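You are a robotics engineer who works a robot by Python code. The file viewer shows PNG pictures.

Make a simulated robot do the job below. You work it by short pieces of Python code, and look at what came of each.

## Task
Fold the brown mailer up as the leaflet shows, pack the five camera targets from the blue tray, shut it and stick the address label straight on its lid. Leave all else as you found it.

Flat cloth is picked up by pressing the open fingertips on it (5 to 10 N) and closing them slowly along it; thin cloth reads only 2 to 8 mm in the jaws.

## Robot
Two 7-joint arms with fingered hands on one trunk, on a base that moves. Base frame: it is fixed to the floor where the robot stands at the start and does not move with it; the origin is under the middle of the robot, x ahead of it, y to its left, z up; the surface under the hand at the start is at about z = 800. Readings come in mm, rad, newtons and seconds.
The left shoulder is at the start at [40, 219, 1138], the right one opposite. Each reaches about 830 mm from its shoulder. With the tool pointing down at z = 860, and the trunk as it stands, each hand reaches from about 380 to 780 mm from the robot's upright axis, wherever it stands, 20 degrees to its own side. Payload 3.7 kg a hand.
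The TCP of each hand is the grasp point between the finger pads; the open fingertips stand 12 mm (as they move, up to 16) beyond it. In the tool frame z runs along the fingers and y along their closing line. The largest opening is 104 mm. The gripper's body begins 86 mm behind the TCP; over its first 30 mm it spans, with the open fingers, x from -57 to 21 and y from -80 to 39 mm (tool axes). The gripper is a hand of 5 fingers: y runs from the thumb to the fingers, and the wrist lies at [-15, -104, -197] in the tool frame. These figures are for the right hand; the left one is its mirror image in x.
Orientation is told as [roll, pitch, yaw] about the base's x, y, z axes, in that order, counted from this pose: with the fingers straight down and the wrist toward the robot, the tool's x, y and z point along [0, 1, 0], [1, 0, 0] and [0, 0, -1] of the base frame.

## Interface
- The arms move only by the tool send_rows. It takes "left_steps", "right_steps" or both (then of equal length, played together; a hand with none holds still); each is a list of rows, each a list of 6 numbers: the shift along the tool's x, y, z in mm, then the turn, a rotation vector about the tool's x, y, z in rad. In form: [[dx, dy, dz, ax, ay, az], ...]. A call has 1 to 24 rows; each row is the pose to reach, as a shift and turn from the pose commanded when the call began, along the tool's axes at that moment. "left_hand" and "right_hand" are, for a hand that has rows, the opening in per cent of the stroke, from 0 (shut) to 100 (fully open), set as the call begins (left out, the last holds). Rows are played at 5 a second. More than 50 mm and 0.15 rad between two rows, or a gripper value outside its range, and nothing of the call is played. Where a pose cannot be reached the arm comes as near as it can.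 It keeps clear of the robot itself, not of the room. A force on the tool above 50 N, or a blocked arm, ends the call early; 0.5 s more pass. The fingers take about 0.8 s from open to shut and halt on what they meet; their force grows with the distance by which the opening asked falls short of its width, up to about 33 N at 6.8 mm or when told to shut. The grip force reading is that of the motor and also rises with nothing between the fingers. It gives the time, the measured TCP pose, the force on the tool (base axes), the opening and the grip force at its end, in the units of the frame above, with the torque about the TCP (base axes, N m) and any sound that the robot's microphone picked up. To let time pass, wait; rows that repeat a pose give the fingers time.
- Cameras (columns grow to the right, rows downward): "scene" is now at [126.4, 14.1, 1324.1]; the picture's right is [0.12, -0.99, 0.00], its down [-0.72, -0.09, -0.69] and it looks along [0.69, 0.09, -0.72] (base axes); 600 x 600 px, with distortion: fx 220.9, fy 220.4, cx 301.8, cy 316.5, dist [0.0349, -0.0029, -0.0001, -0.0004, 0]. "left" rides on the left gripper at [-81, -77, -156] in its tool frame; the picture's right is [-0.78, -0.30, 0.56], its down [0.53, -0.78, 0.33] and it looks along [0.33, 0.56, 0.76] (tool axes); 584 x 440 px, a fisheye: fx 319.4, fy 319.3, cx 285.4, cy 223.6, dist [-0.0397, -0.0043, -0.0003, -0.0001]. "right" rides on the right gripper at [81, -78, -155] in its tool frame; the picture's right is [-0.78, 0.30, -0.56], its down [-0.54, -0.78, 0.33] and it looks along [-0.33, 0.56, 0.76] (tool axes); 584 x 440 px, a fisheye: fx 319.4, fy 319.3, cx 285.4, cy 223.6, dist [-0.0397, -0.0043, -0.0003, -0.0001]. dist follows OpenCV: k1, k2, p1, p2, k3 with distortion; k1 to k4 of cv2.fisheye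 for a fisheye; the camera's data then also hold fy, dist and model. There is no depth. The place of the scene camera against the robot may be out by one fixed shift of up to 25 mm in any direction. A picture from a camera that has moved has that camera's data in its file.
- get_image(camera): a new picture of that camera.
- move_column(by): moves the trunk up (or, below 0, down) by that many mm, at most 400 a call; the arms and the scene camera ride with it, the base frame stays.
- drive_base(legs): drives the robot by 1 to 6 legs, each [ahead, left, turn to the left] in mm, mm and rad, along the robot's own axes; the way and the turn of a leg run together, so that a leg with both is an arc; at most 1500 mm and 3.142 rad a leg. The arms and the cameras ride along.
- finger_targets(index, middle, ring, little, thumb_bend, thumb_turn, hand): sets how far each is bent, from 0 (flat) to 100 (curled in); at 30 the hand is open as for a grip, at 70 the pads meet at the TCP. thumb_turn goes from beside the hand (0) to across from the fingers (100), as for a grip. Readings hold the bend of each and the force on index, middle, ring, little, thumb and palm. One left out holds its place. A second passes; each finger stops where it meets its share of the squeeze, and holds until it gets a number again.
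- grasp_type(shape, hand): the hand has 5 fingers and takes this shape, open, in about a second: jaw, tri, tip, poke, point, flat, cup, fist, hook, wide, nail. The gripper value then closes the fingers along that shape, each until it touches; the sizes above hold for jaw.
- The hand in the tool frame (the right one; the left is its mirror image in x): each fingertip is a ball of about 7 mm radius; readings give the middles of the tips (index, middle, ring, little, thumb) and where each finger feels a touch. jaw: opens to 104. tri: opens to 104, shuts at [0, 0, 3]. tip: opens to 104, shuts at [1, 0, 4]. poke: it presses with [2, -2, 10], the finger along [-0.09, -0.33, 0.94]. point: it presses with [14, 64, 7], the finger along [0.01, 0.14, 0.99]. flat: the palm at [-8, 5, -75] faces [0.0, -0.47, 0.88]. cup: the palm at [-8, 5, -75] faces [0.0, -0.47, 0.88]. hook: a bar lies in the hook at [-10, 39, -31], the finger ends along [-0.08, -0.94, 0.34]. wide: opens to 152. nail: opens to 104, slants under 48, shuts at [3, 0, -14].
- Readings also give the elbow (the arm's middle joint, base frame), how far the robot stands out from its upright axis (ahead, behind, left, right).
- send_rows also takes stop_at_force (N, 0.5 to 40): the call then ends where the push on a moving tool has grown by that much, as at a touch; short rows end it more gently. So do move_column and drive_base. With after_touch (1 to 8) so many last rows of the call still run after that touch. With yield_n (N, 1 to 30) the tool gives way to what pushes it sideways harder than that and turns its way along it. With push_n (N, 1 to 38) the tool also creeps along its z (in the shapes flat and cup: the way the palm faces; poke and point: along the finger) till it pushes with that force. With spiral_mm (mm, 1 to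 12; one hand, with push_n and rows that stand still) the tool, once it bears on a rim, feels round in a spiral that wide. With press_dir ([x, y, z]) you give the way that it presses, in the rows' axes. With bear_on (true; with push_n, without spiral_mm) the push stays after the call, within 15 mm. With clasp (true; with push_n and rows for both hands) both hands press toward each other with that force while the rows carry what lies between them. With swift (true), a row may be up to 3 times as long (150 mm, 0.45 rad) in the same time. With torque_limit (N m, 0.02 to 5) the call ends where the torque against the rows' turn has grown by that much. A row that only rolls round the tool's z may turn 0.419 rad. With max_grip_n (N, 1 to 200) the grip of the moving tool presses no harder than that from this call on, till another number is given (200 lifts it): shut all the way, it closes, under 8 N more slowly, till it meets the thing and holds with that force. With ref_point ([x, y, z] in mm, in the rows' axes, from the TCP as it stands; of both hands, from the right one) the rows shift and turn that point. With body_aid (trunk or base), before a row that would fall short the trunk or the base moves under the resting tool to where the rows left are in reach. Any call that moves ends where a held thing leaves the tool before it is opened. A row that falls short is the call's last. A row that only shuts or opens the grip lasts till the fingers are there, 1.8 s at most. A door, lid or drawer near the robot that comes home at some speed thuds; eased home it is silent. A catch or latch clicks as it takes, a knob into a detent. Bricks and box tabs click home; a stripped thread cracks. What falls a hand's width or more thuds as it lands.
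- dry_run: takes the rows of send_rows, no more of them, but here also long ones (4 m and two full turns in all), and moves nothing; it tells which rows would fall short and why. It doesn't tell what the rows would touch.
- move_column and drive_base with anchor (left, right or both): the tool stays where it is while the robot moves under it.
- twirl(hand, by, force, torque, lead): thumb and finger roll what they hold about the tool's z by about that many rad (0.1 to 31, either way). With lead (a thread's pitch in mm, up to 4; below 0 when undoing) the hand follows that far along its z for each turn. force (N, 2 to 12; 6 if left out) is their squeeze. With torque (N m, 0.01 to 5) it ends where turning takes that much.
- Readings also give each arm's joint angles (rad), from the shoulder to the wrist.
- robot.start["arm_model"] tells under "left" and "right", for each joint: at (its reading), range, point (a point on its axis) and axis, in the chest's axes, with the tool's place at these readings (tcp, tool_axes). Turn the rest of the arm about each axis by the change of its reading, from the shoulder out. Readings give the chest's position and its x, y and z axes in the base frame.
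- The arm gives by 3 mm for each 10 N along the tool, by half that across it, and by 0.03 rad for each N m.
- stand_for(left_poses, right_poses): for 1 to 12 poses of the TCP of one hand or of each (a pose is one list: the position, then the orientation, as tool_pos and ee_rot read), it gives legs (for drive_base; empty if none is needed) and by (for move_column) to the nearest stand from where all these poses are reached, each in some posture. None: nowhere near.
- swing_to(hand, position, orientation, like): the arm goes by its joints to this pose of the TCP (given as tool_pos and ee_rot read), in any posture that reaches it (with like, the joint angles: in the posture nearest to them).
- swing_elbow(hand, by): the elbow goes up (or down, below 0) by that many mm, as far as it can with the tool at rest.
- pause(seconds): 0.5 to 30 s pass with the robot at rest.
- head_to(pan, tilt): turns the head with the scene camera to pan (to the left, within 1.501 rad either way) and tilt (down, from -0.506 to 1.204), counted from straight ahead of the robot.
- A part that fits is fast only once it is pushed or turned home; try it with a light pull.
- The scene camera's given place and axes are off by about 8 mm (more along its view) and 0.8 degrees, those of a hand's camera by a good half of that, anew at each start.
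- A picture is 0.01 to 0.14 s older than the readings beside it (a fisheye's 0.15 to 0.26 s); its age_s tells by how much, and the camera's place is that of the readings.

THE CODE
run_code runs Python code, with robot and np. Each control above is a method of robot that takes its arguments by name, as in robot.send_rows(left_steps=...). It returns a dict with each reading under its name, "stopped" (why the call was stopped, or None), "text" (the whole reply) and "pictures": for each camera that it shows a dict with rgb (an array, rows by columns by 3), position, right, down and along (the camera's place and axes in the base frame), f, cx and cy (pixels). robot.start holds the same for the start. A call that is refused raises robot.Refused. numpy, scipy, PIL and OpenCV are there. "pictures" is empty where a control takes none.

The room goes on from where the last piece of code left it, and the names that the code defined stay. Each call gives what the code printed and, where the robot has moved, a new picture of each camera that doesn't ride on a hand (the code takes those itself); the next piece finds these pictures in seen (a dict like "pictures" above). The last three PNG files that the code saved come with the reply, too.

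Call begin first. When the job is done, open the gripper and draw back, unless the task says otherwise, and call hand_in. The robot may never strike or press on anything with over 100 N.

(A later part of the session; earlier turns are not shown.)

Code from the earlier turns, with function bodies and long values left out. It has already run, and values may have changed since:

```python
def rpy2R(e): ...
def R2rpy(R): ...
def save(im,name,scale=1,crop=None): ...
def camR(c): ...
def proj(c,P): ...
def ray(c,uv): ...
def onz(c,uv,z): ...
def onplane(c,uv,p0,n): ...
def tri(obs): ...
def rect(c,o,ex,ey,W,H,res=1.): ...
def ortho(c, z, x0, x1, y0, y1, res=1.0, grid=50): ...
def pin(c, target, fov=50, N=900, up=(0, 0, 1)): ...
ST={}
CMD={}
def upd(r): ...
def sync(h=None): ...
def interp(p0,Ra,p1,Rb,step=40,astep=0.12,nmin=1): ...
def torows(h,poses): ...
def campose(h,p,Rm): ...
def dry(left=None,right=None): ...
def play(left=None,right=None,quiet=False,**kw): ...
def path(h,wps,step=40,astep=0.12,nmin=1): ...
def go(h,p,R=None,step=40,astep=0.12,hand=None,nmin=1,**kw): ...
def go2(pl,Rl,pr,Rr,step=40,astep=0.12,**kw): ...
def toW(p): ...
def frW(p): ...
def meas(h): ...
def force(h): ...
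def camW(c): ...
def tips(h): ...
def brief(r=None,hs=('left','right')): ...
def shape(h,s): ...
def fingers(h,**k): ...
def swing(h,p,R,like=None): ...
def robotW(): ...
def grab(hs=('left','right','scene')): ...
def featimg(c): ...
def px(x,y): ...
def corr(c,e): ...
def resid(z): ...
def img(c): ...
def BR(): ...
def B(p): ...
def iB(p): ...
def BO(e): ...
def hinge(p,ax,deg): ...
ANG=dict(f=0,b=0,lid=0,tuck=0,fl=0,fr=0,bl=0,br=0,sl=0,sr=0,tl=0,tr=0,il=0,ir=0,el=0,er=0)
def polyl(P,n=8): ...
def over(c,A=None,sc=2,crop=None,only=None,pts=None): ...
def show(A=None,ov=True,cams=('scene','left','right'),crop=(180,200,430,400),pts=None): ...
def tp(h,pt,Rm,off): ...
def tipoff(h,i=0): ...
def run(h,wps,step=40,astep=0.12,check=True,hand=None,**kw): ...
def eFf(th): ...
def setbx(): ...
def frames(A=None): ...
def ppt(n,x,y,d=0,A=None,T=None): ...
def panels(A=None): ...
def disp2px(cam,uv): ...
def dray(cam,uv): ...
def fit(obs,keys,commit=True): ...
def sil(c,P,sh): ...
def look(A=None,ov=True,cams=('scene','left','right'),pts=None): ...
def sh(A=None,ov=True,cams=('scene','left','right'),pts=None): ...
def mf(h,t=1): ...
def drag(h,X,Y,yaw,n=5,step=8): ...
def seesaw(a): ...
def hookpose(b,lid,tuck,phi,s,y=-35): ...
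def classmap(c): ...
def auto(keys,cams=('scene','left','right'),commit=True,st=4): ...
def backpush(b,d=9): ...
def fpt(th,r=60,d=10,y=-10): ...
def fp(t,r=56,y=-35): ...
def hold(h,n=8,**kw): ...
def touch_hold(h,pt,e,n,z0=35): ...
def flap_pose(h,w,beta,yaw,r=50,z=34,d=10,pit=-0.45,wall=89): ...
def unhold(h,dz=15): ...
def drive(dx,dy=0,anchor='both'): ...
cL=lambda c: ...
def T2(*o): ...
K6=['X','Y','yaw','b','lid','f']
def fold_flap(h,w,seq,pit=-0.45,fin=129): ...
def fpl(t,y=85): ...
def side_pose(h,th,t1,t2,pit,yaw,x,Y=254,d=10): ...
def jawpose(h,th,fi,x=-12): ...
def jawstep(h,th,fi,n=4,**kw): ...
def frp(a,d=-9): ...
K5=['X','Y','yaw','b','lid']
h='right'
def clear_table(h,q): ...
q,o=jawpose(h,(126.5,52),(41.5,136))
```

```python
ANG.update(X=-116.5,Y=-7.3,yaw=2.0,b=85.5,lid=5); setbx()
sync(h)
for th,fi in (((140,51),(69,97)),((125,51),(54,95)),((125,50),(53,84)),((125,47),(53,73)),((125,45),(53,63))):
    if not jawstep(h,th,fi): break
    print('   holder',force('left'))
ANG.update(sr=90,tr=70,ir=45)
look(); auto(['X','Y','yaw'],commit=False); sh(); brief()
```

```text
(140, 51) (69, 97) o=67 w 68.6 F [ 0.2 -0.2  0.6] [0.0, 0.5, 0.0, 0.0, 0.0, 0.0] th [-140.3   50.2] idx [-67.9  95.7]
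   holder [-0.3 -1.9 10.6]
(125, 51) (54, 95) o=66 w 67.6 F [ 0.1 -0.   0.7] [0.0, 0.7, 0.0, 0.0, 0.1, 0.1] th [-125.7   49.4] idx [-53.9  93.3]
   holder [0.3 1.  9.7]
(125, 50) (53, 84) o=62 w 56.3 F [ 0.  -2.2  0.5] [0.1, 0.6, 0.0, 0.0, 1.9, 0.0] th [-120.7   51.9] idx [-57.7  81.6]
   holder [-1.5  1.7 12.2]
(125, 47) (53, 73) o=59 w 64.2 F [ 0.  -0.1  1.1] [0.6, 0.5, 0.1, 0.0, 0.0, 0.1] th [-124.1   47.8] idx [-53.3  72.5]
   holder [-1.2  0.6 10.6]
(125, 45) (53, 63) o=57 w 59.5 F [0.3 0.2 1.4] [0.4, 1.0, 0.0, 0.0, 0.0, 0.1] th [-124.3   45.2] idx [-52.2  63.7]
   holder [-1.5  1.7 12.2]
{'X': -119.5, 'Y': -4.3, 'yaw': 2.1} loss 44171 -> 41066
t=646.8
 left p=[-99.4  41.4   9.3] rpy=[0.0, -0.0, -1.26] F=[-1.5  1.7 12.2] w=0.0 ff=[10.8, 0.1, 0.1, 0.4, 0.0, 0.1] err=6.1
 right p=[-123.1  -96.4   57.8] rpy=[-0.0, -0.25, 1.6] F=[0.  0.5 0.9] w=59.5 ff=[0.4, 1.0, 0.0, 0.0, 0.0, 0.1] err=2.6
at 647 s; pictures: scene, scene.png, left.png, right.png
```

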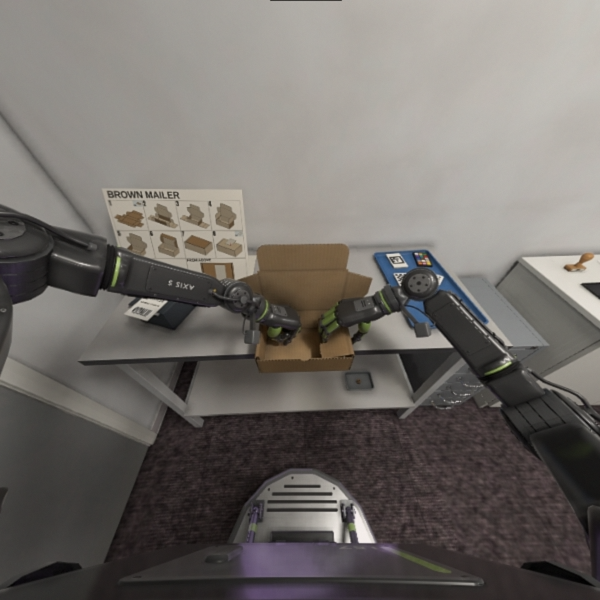

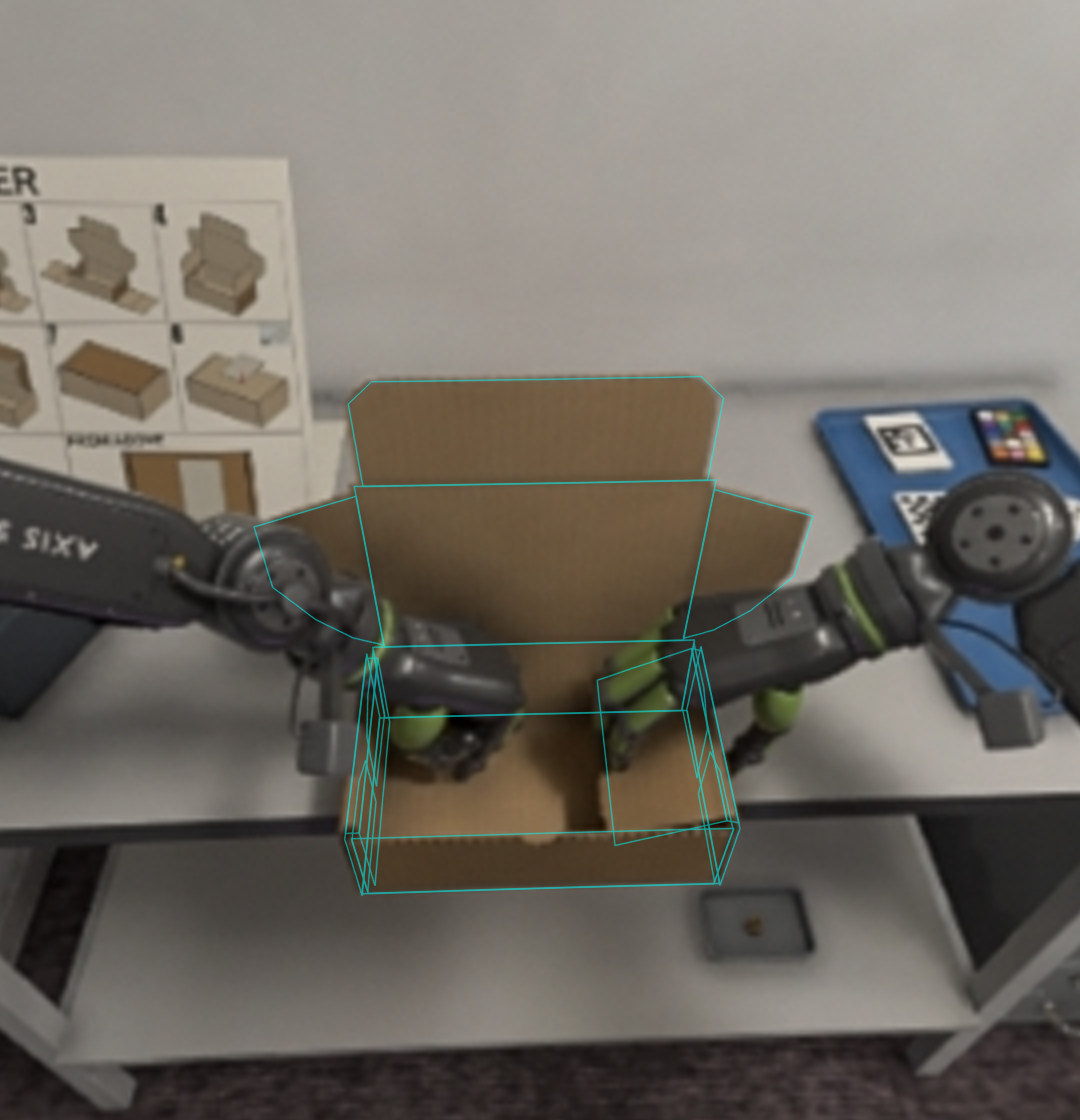

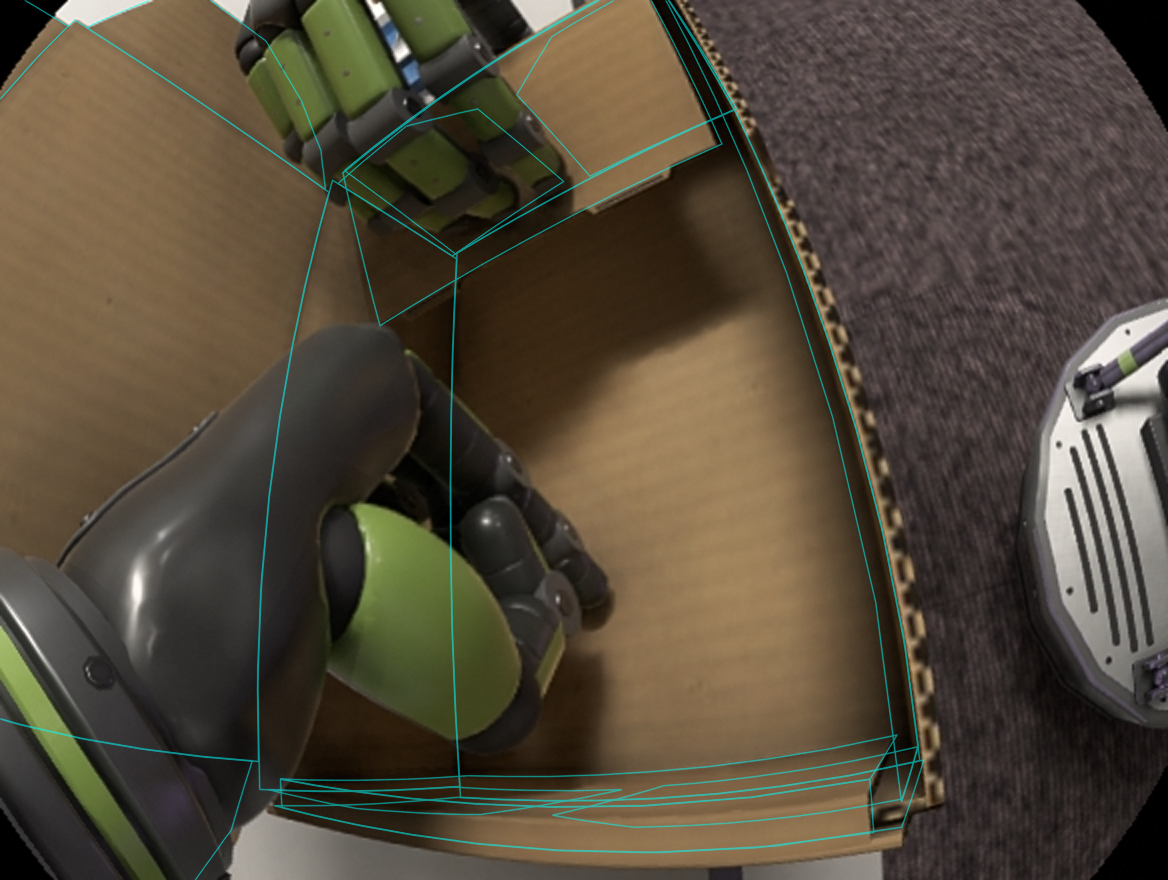

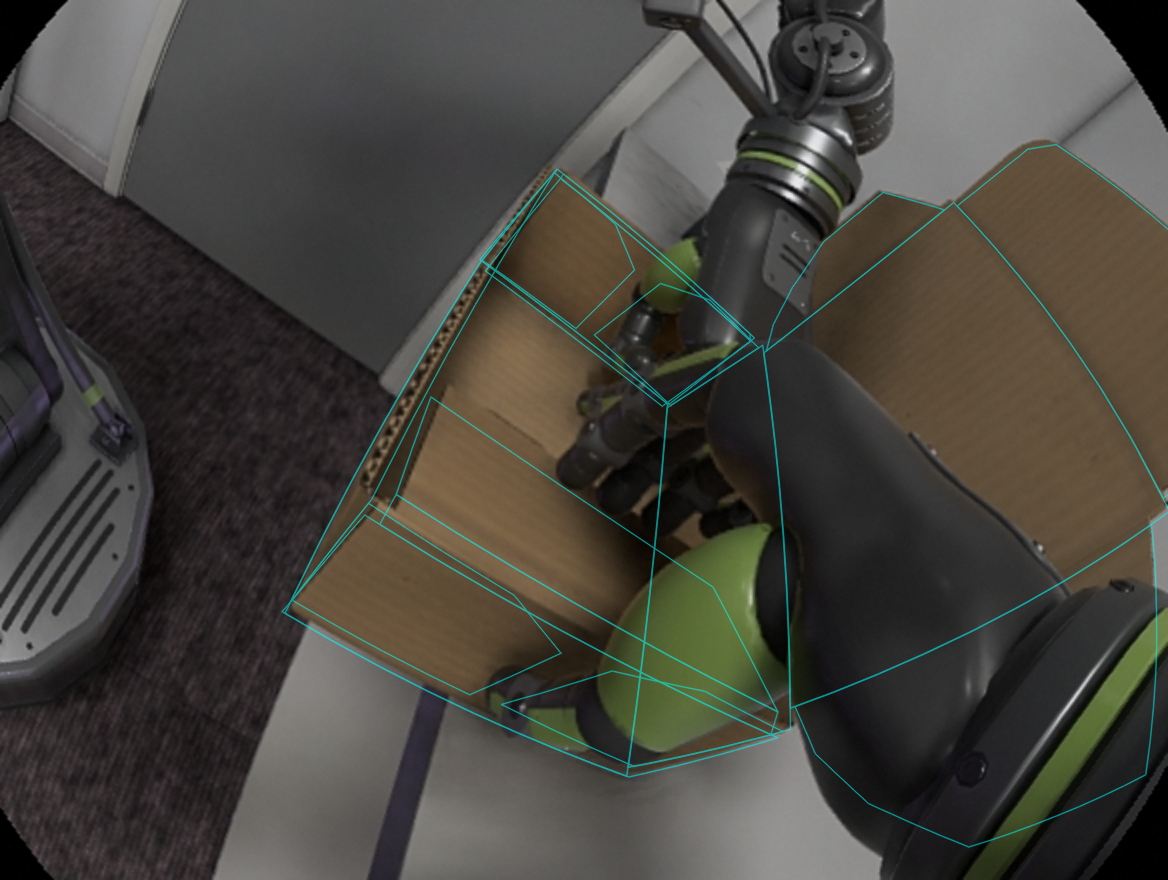

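```python
ANG.update(X=-117.5,Y=-4.5); setbx()
for th,fi in (((125,42),(57,54)),((125,38),(62,46)),((125,35),(70,38)),((125,32),(78,32)),((125,30),(86,29))):
    if not jawstep(h,th,fi): break
    print('   holder',force('left'))
ANG.update(sr=90,tr=88,ir=78)
look(); auto(['X','Y','yaw'],commit=False); sh(); brief()
```

```text
(125, 42) (57, 54) o=52 w 51.1 F [ 0.2 -1.3  1.3] [0.1, 1.2, 0.1, 0.1, 2.6, 0.0] th [-123.7   42.4] idx [-58.9  52.9]
   holder [-1.2  1.9 11.5]
(125, 38) (62, 46) o=47 w 46.6 F [ 0.5 -1.3  2. ] [0.3, 1.1, 0.3, 0.1, 2.5, 0.0] th [-124.8   38.6] idx [-62.3  45.7]
   holder [-1.8  1.7  9.7]
(125, 35) (70, 38) o=39 w 36.8 F [ 0.  -1.5  1.2] [0.9, 0.8, 0.1, 0.0, 4.7, 0.0] th [-123.8   33.4] idx [-73.9  36. ]
   holder [-1.4  2.2 10.7]
(125, 32) (78, 32) o=31 w 30.8 F [ 0.5 -1.7  0.7] [1.4, 0.9, 0.2, 0.0, 7.2, 0.0] th [-124.4   31.6] idx [-84.2  30.8]
   holder [-2.3  3.1 10.9]
(125, 30) (86, 29) o=23 w 23.7 F [-0.3 -2.9  1.3] [0.4, 0.8, 0.3, 0.1, 3.4, 0.0] th [-124.5   31.6] idx [-88.6  28.9]
   holder [-1.4  1.2  8.9]
{'X': -121.0, 'Y': -3.5, 'yaw': 2.1} loss 41815 -> 40336
t=658.0
 left p=[-99.2  41.2   8.8] rpy=[0.0, -0.0, -1.26] F=[-1.4  1.2  8.9] w=0.0 ff=[9.8, 0.1, 0.0, 0.8, 0.0, 0.2] err=6.3
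 right p=[-123.2 -111.4   32.7] rpy=[0.0, 0.03, 1.6] F=[-0.4 -1.9  1.9] w=23.7 ff=[0.4, 0.8, 0.3, 0.1, 3.4, 0.0] err=2.8
at 658 s; pictures: scene, scene.png, left.png, right.png
```

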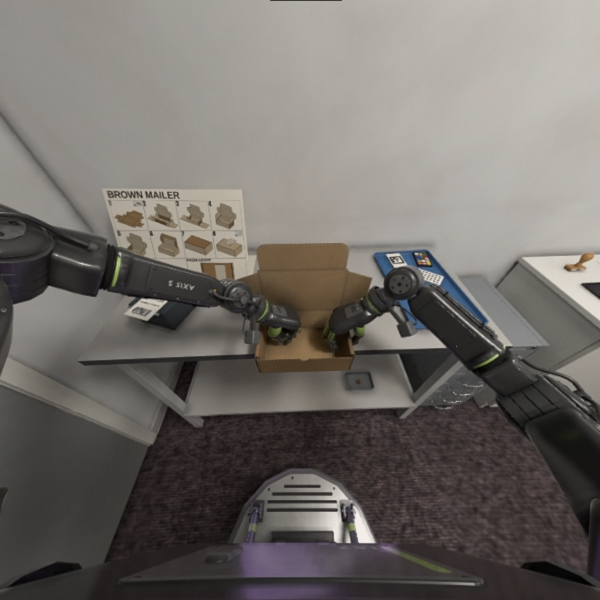

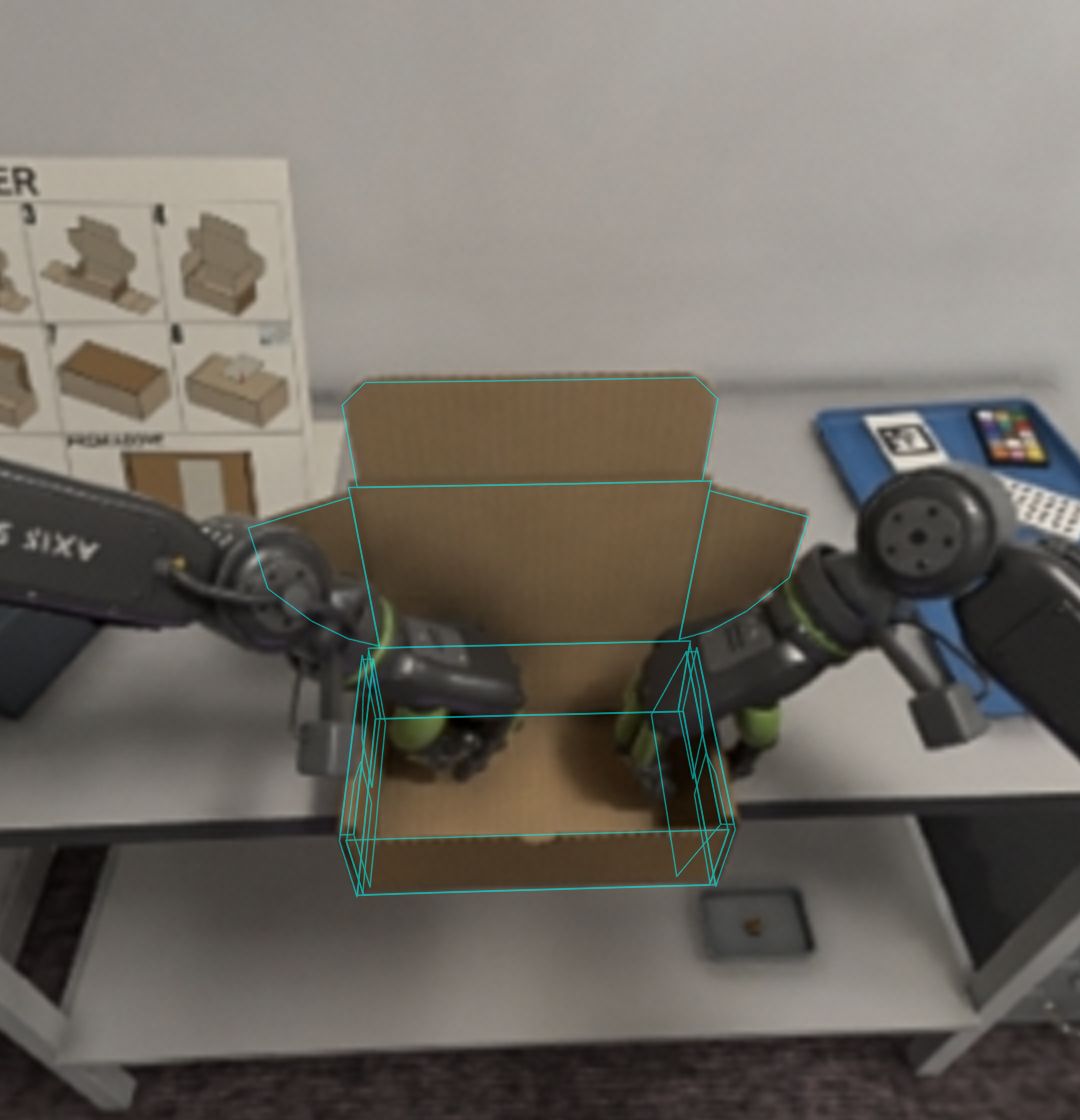

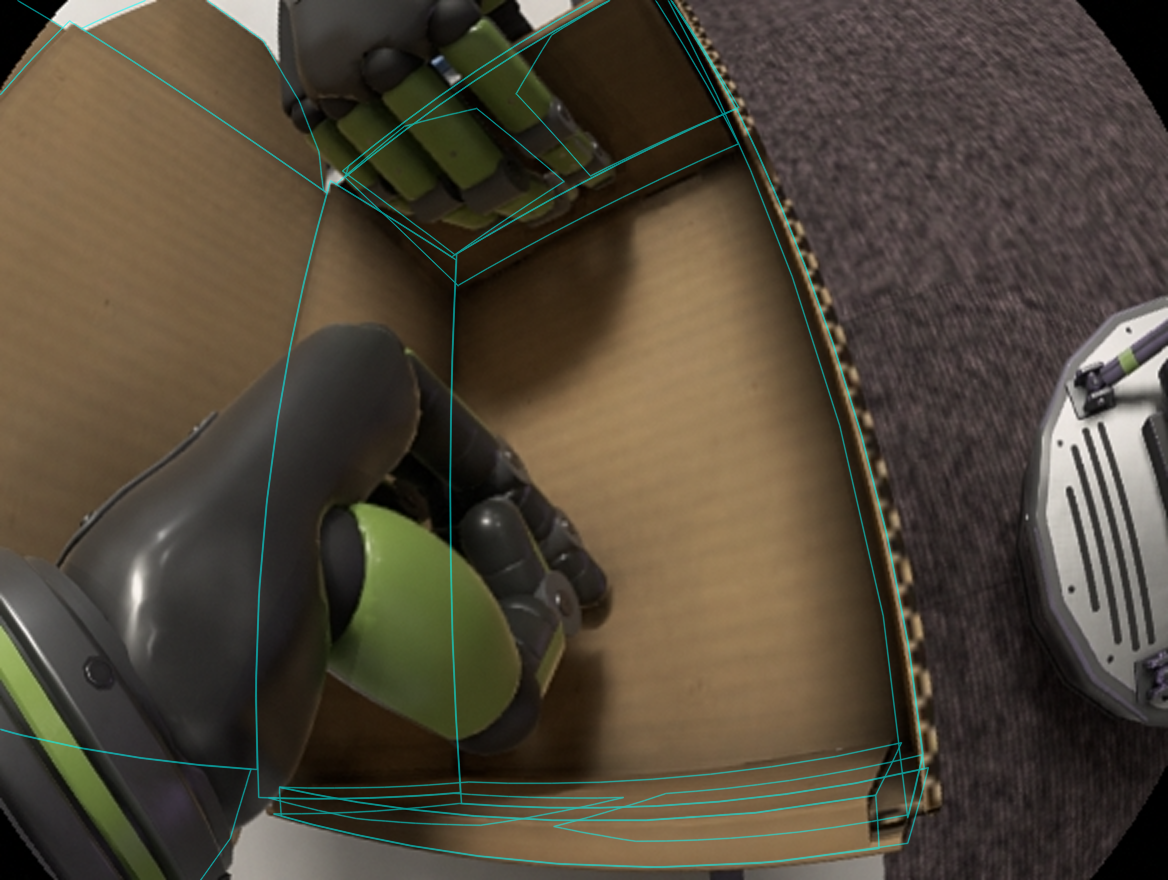

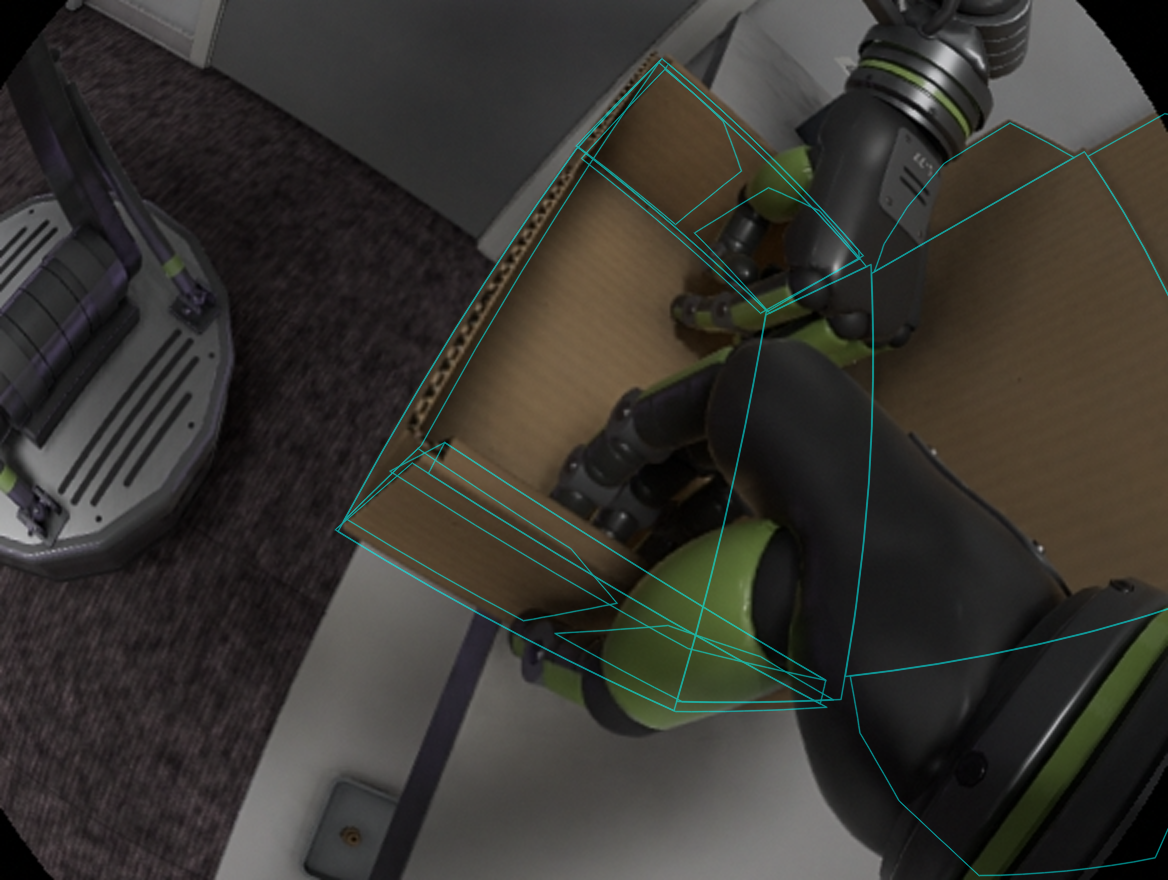

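```python
for th,fi in (((125.5,28),(92,28)),((126,28),(96.5,28))):
    if not jawstep(h,th,fi): break
    print('   holder',force('left'))
ANG.update(sr=90,tr=90,ir=90)
look(); sh(); brief()
```

```text
(125.5, 28) (92, 28) o=18 w 20.9 F [-0.3 -1.3  1.6] [2.0, 1.5, 0.7, 0.0, 6.3, 0.0] th [-124.    29.5] idx [-91.4  28.2]
   holder [-2.3  3.2 10.7]
(126, 28) (96.5, 28) o=14 w 17.1 F [ 0.4 -2.5  1.5] [2.3, 0.7, 1.0, 0.0, 7.1, 0.0] th [-123.7   29.1] idx [-98.2  27.5]
   holder [-1.   4.3 11.8]
t=662.5
 left p=[-99.   40.3  13.2] rpy=[0.0, -0.0, -1.26] F=[-1.   4.3 11.8] w=0.0 ff=[12.8, 0.0, 0.1, 0.1, 0.0, 0.1] err=3.2
 right p=[-125.  -116.5   30.7] rpy=[0.01, 0.0, 1.6] F=[-0.4 -3.1 -0.4] w=17.1 ff=[2.3, 0.7, 1.0, 0.0, 7.1, 0.0] err=0.8
at 662 s; pictures: scene, scene.png, left.png, right.png
```

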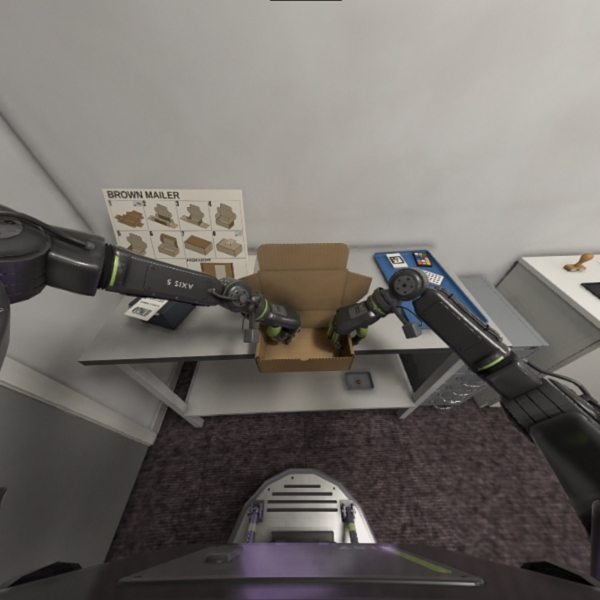

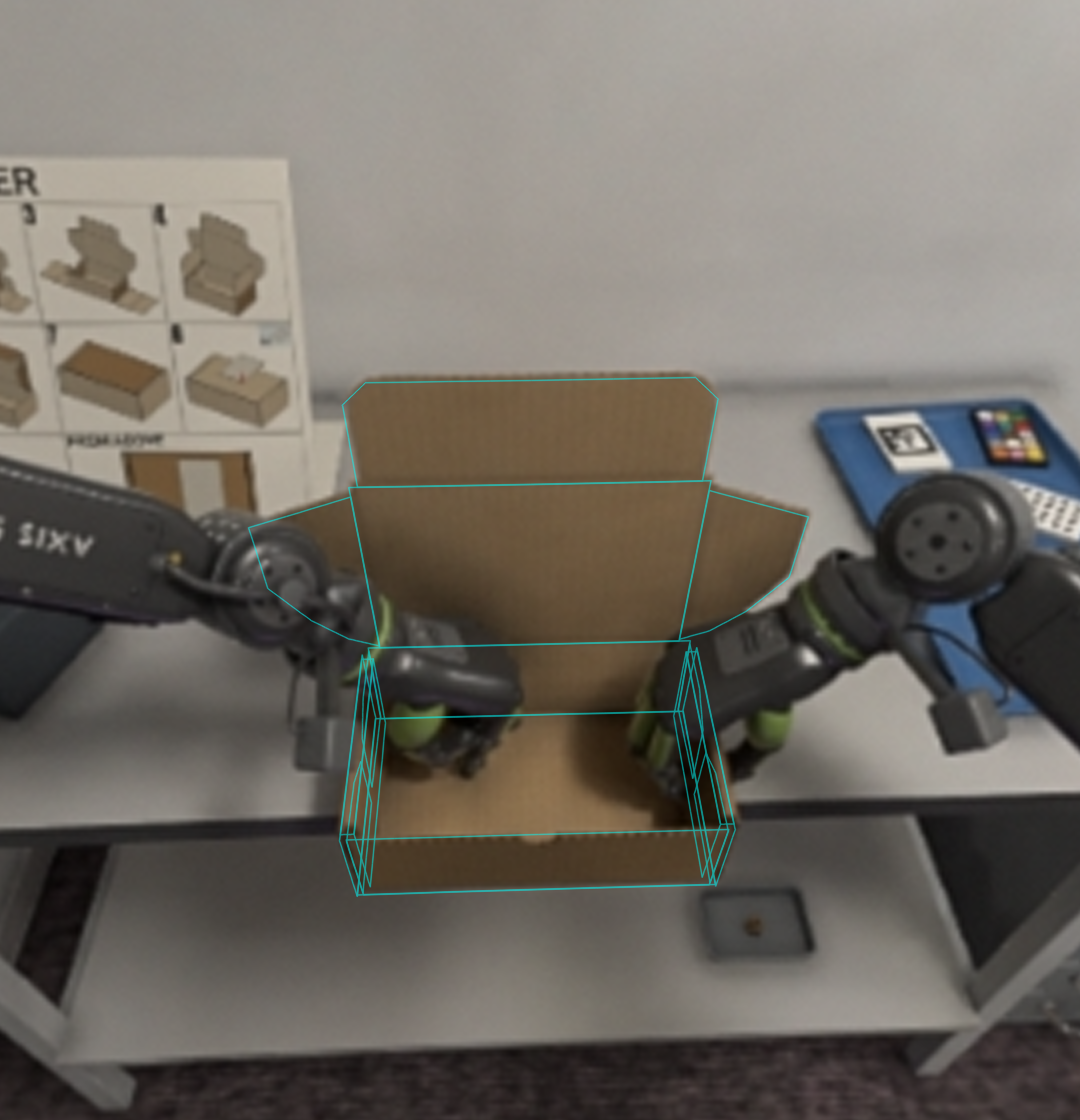

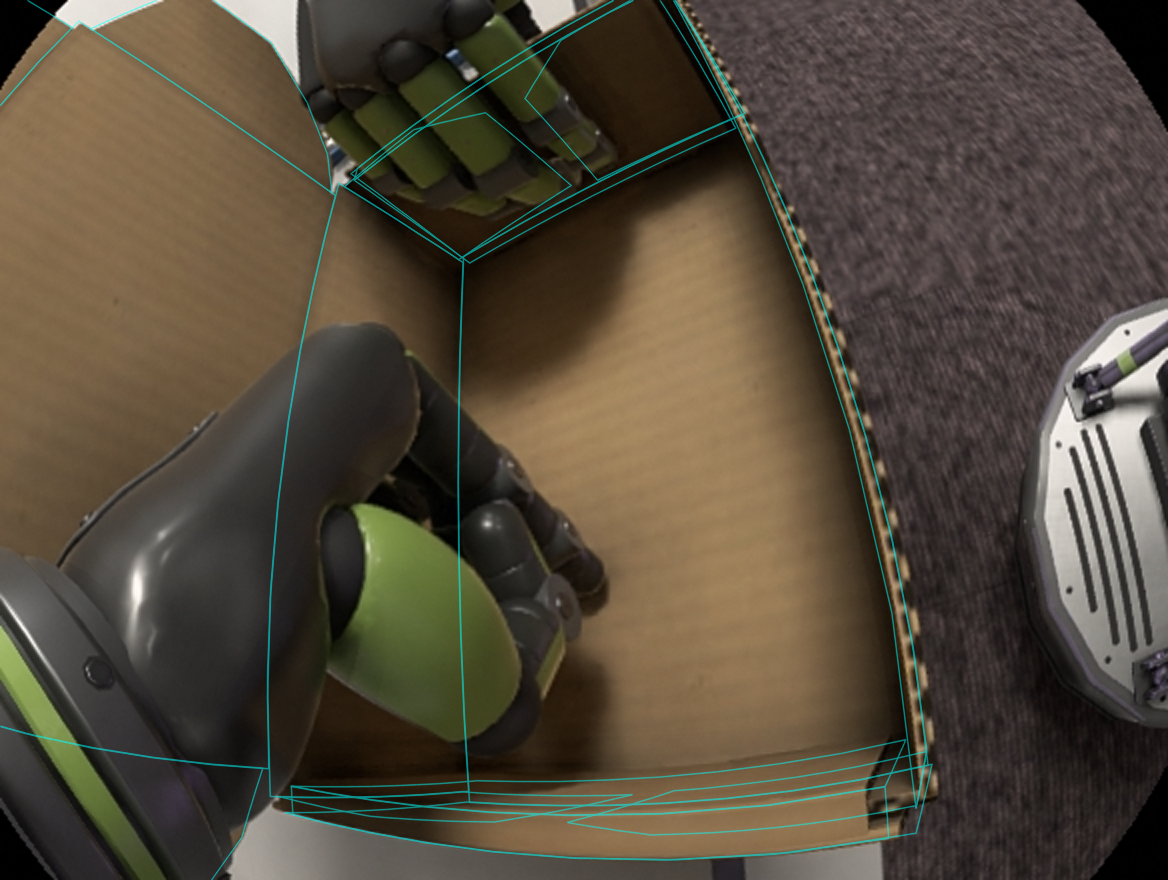

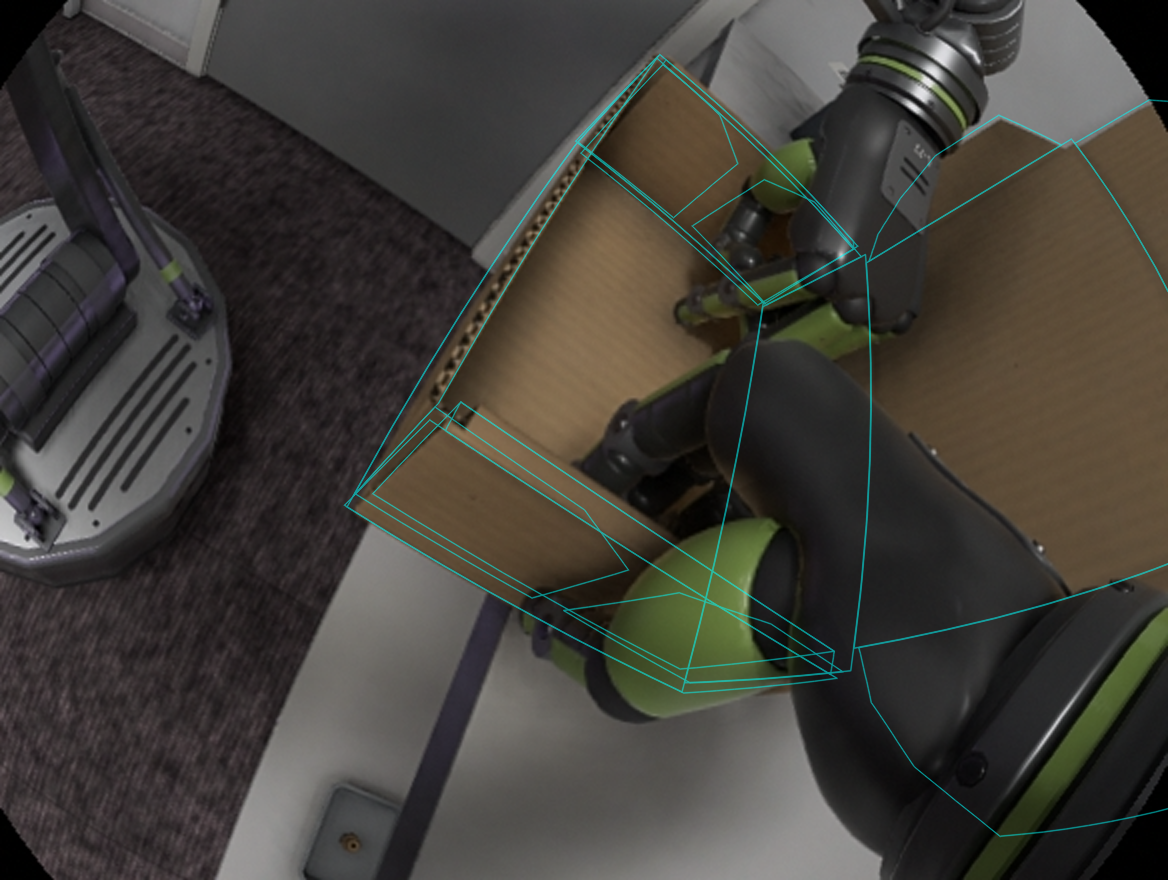

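```python
for th,fi in (((125.5,28),(99.5,28)),):
    if not jawstep(h,th,fi,n=6): break
    print('   holder',force('left'))
print(ST['text'][:1500])
```

```text
>> heard: click, click
(125.5, 28) (99.5, 28) o=11 w 12.1 F [-0.2 -3.4  0.6] [0.1, 0.1, 0.1, 0.1, 1.9, 0.0] th [-123.7   29.1] idx [-99.   26.8]
   holder [-0.3  2.2 10.1]
time_s: 664.9
left_tool_pos: [530.4, -40.8, 814.8]
left_ee_rot: [0.001, -0.009, -1.592]
left_wrist_force: [0.4, 2.2, 10.1]
left_mean force: [-0.22, 3.53, 11.53]
left_still pressing with: 11
left_wrist_torque: [-0.09, 0.04, 0.03]
left_grip_width: 0.0
left_grasp_force: 0.0
left_shape: poke
left_bend: [70.0, 93.0, 95.0, 96.0, 100.0, 100.0]
left_finger forces: [10.1, 0.0, 0.0, 0.0, 0.0, 0.1]
left_fingertips: [[-2.4, 4.2, 4.2], [8.9, -3.9, -46.2], [25.3, -6.3, -55.3], [37.0, -9.0, -62.0], [-5.5, -3.0, -40.9]]
left_touch: [[-3.9, 6.9, 11.6], -, -, -, -]
left_joint angles: [1.796, 0.424, -2.342, 1.637, -0.906, 0.278, 2.536]
left_elbow: [482.4, 285.6, 1193.3]
right_tool_pos: [455.0, -181.0, 830.8]
right_ee_rot: [0.006, 0.003, 1.266]
right_wrist_force: [-0.9, -0.5, 0.8]
right_mean force: [-1.33, -3.15, 0.59]
right_wrist_torque: [0.03, 0.04, -0.01]
right_grip_width: 12.1
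right_grasp_force: 6.0
right_shape: jaw
right_bend: [66.0, 68.0, 68.0, 69.0, 66.0, 100.0]
right_finger forces: [0.1, 0.1, 0.1, 0.1, 1.9, 0.0]
right_fingertips: [[6.0, 12.6, 4.0], [-10.0, 10.9, 3.2], [-26.7, 10.5, -0.1], [-41.8, 10.4, -11.8], [0.4, -12.1, 1.7]]
right_touch: [-, -, -, -, [0.1, -5.0, 2.2]]
right_joint angles: [0.78, 0.597, -0.752, 1.639, 1.438, -1.447, -0.876]
right_elbow: [165.0, -366.4, 958.0]
right joints allow a turn about the tool's z of: [2.094, -2.443]
trunk travel left (down, up): [-377.0, 95.0]
robot x, y, heading: [65.0, 78.7, -0.329]
stands out: [547.0, 359.0, 414.0, 466.0]
chest position: [65.
at 665 s; pictures: scene
```

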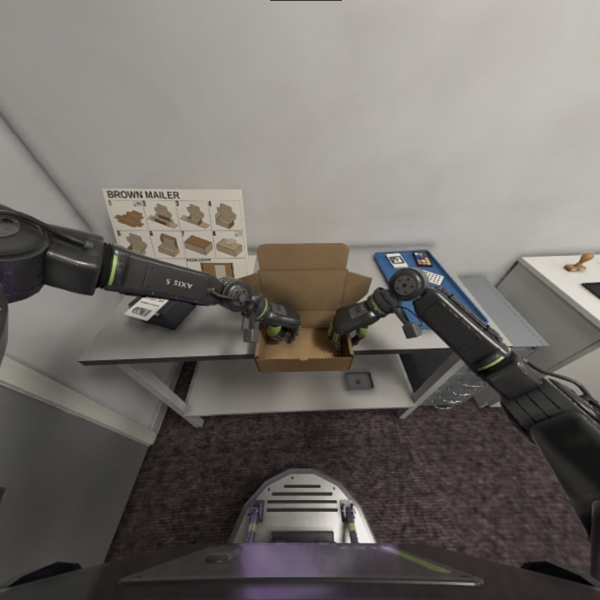

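```python
play(right=[CMD['right']]*5,right_hand=0,max_grip_n=10)
unhold('left',18)
run('left',[(B([-5,42,65]),None),(B([-25,45,115]),None),(B([-40,120,170]),None)],step=15,stop_at_force=6)
ANG.update(b=87,lid=3.5)
look(); auto(K5,commit=False); sh(); brief()
```

```text
t=667.2
 right p=[-124.8 -116.    30.8] rpy=[0.0, 0.0, 1.61] F=[-0.5  1.4  0.2] w=9.8 ff=[3.7, 2.3, 1.3, 1.7, 7.0, 0.1] err=1.6
t=676.2
 left p=[-163.7  114.9  164.9] rpy=[0.0, -0.0, -1.26] F=[-0.6 -0.5  0.6] w=0.0 ff=[0.0, 0.1, 0.0, 0.1, 0.0, 0.0] err=5.5
{'X': -109.0, 'Y': -2.5, 'yaw': -1.3, 'b': 84.4, 'lid': 5.7} loss 45708 -> 39392
t=676.2
 left p=[-163.7  114.9  164.9] rpy=[0.0, -0.0, -1.26] F=[-0.6 -0.5  0.6] w=0.0 ff=[0.0, 0.1, 0.0, 0.1, 0.0, 0.0] err=5.5
 right p=[-125.  -116.8   30.7] rpy=[0.0, 0.0, 1.6] F=[0.4 0.6 0.1] w=8.1 ff=[4.7, 2.0, 0.4, 0.3, 7.3, 0.0] err=0.9
at 676 s; pictures: scene, scene.png, left.png, right.png
```

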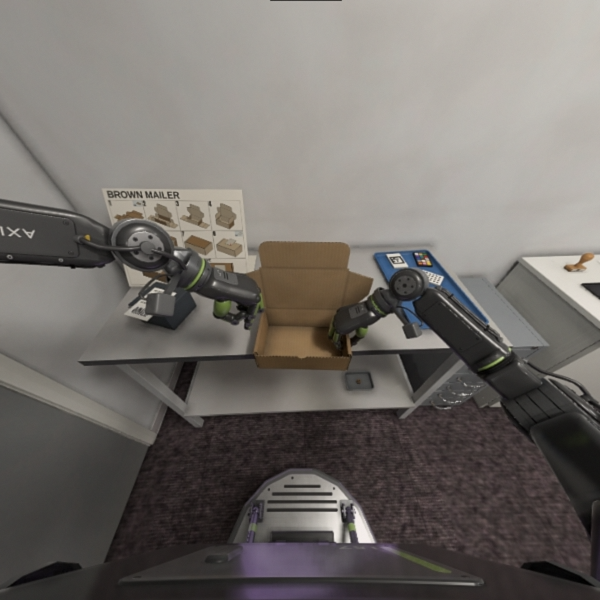

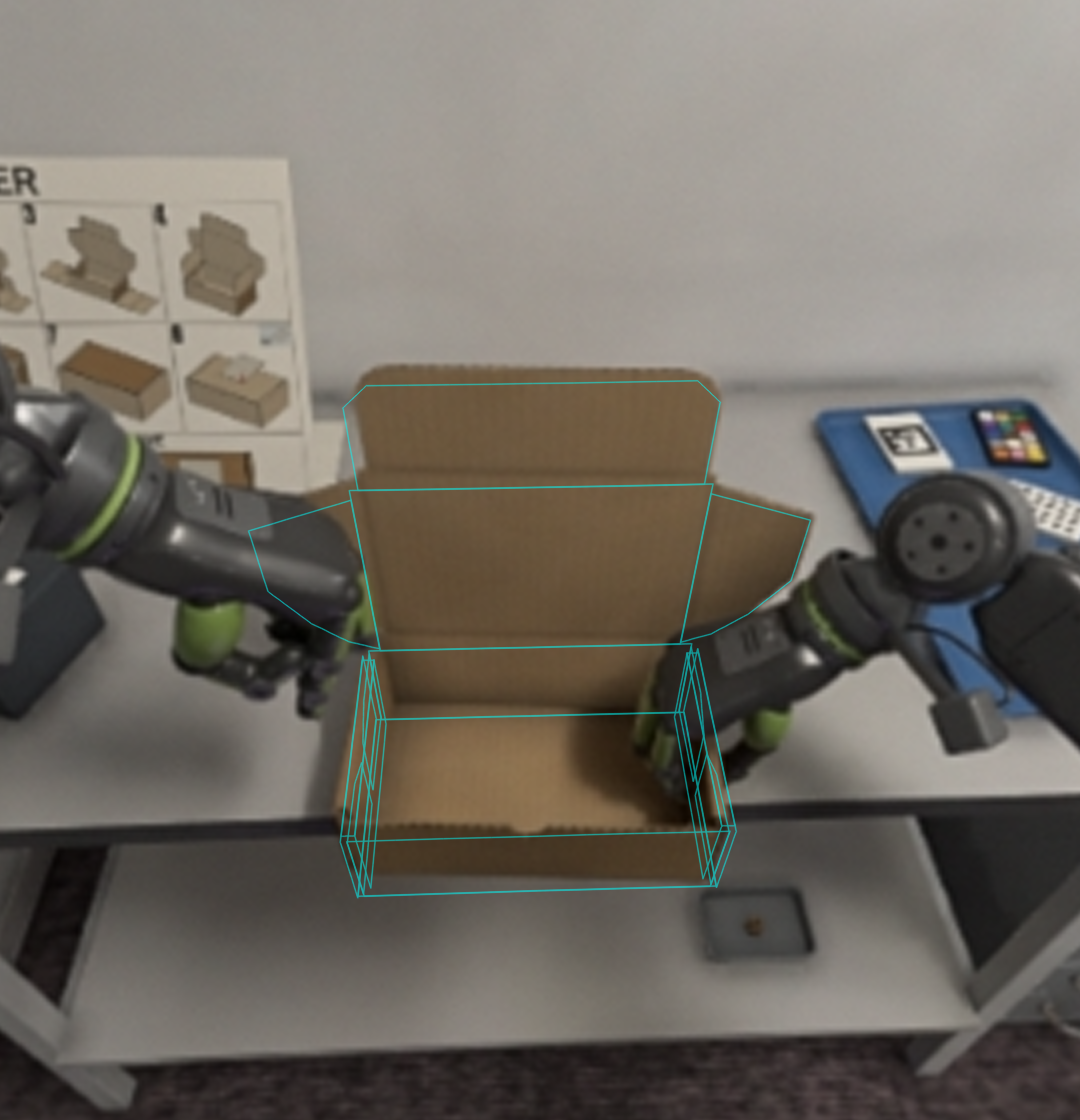

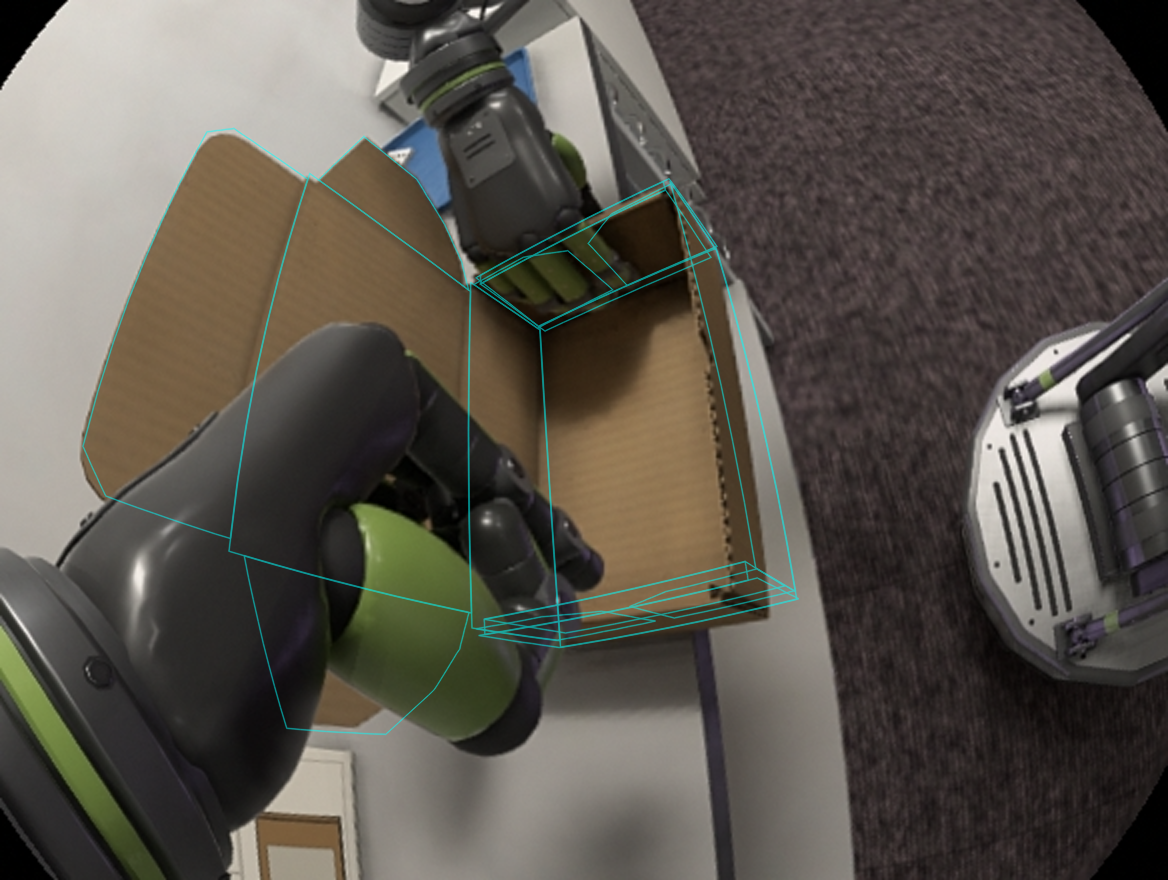

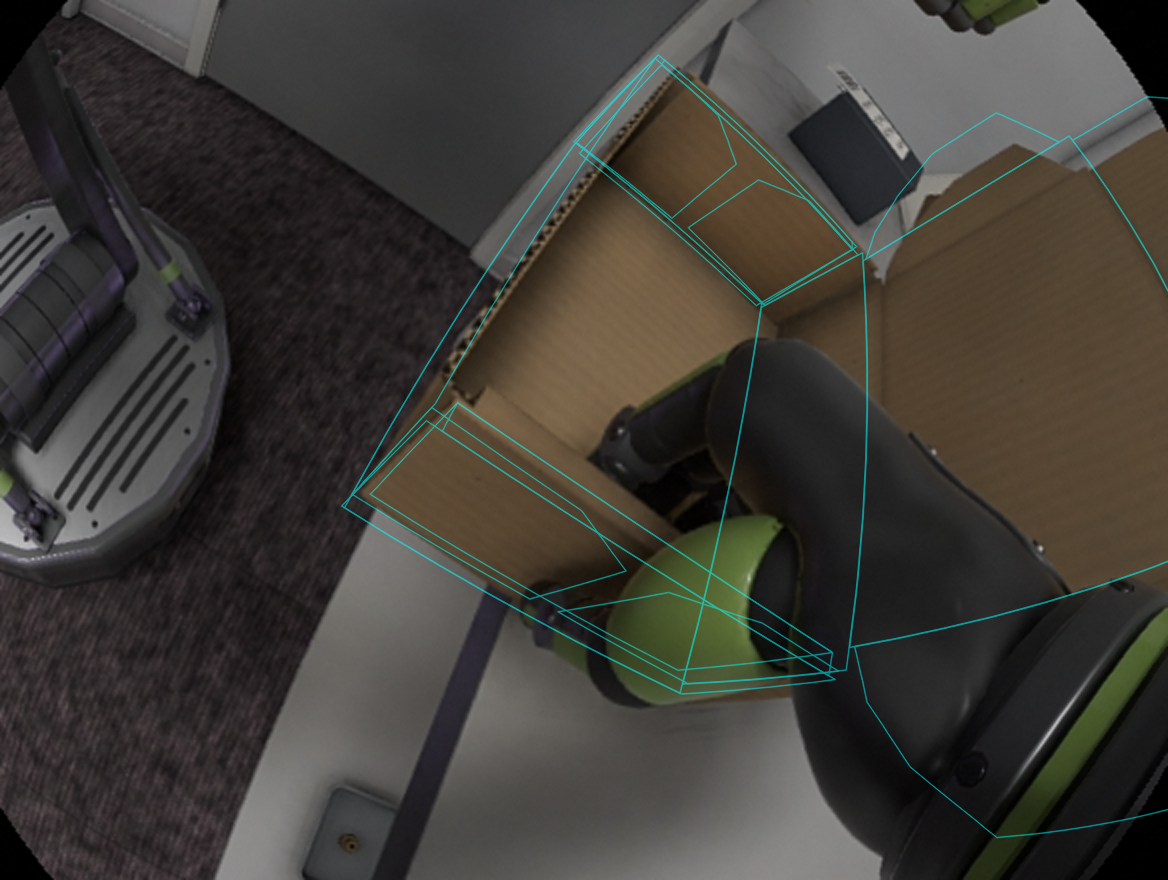

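```python
sync('right'); p,Rm=CMD['right']
run('right',[(p+[62,0,0.5],Rm)],step=6,stop_at_force=8)
play(right=[CMD['right']]*4,right_hand=32,max_grip_n=200,quiet=True)
sync('right'); p,Rm=CMD['right']
run('right',[(p+[0,0,50],Rm),(p+[-15,0,100],Rm)],step=15,stop_at_force=6)
ANG.update(X=-47,Y=-3,yaw=-1,b=87,lid=3.5); setbx()
look(); auto(K6); sh()
```

```text
t=679.0
 right p=[ -61.5 -116.7   31.8] rpy=[0.0, 0.0, 1.6] F=[ 0.7 -0.1 -0.2] w=8.2 ff=[4.2, 2.3, 0.8, 0.2, 7.5, 0.0] err=1.5
t=685.4
 right p=[ -77.6 -114.7  131.1] rpy=[0.0, 0.0, 1.6] F=[-0.1 -0.9 -0.4] w=34.3 ff=[0.0, 0.1, 0.1, 0.1, 0.0, 0.1] err=1.5
{'X': -47.0, 'Y': -2.5, 'yaw': -1.0, 'b': 84.1, 'lid': 7.0, 'f': 85.2} loss 40846 -> 40576
at 685 s; pictures: scene, scene.png, left.png, right.png
```

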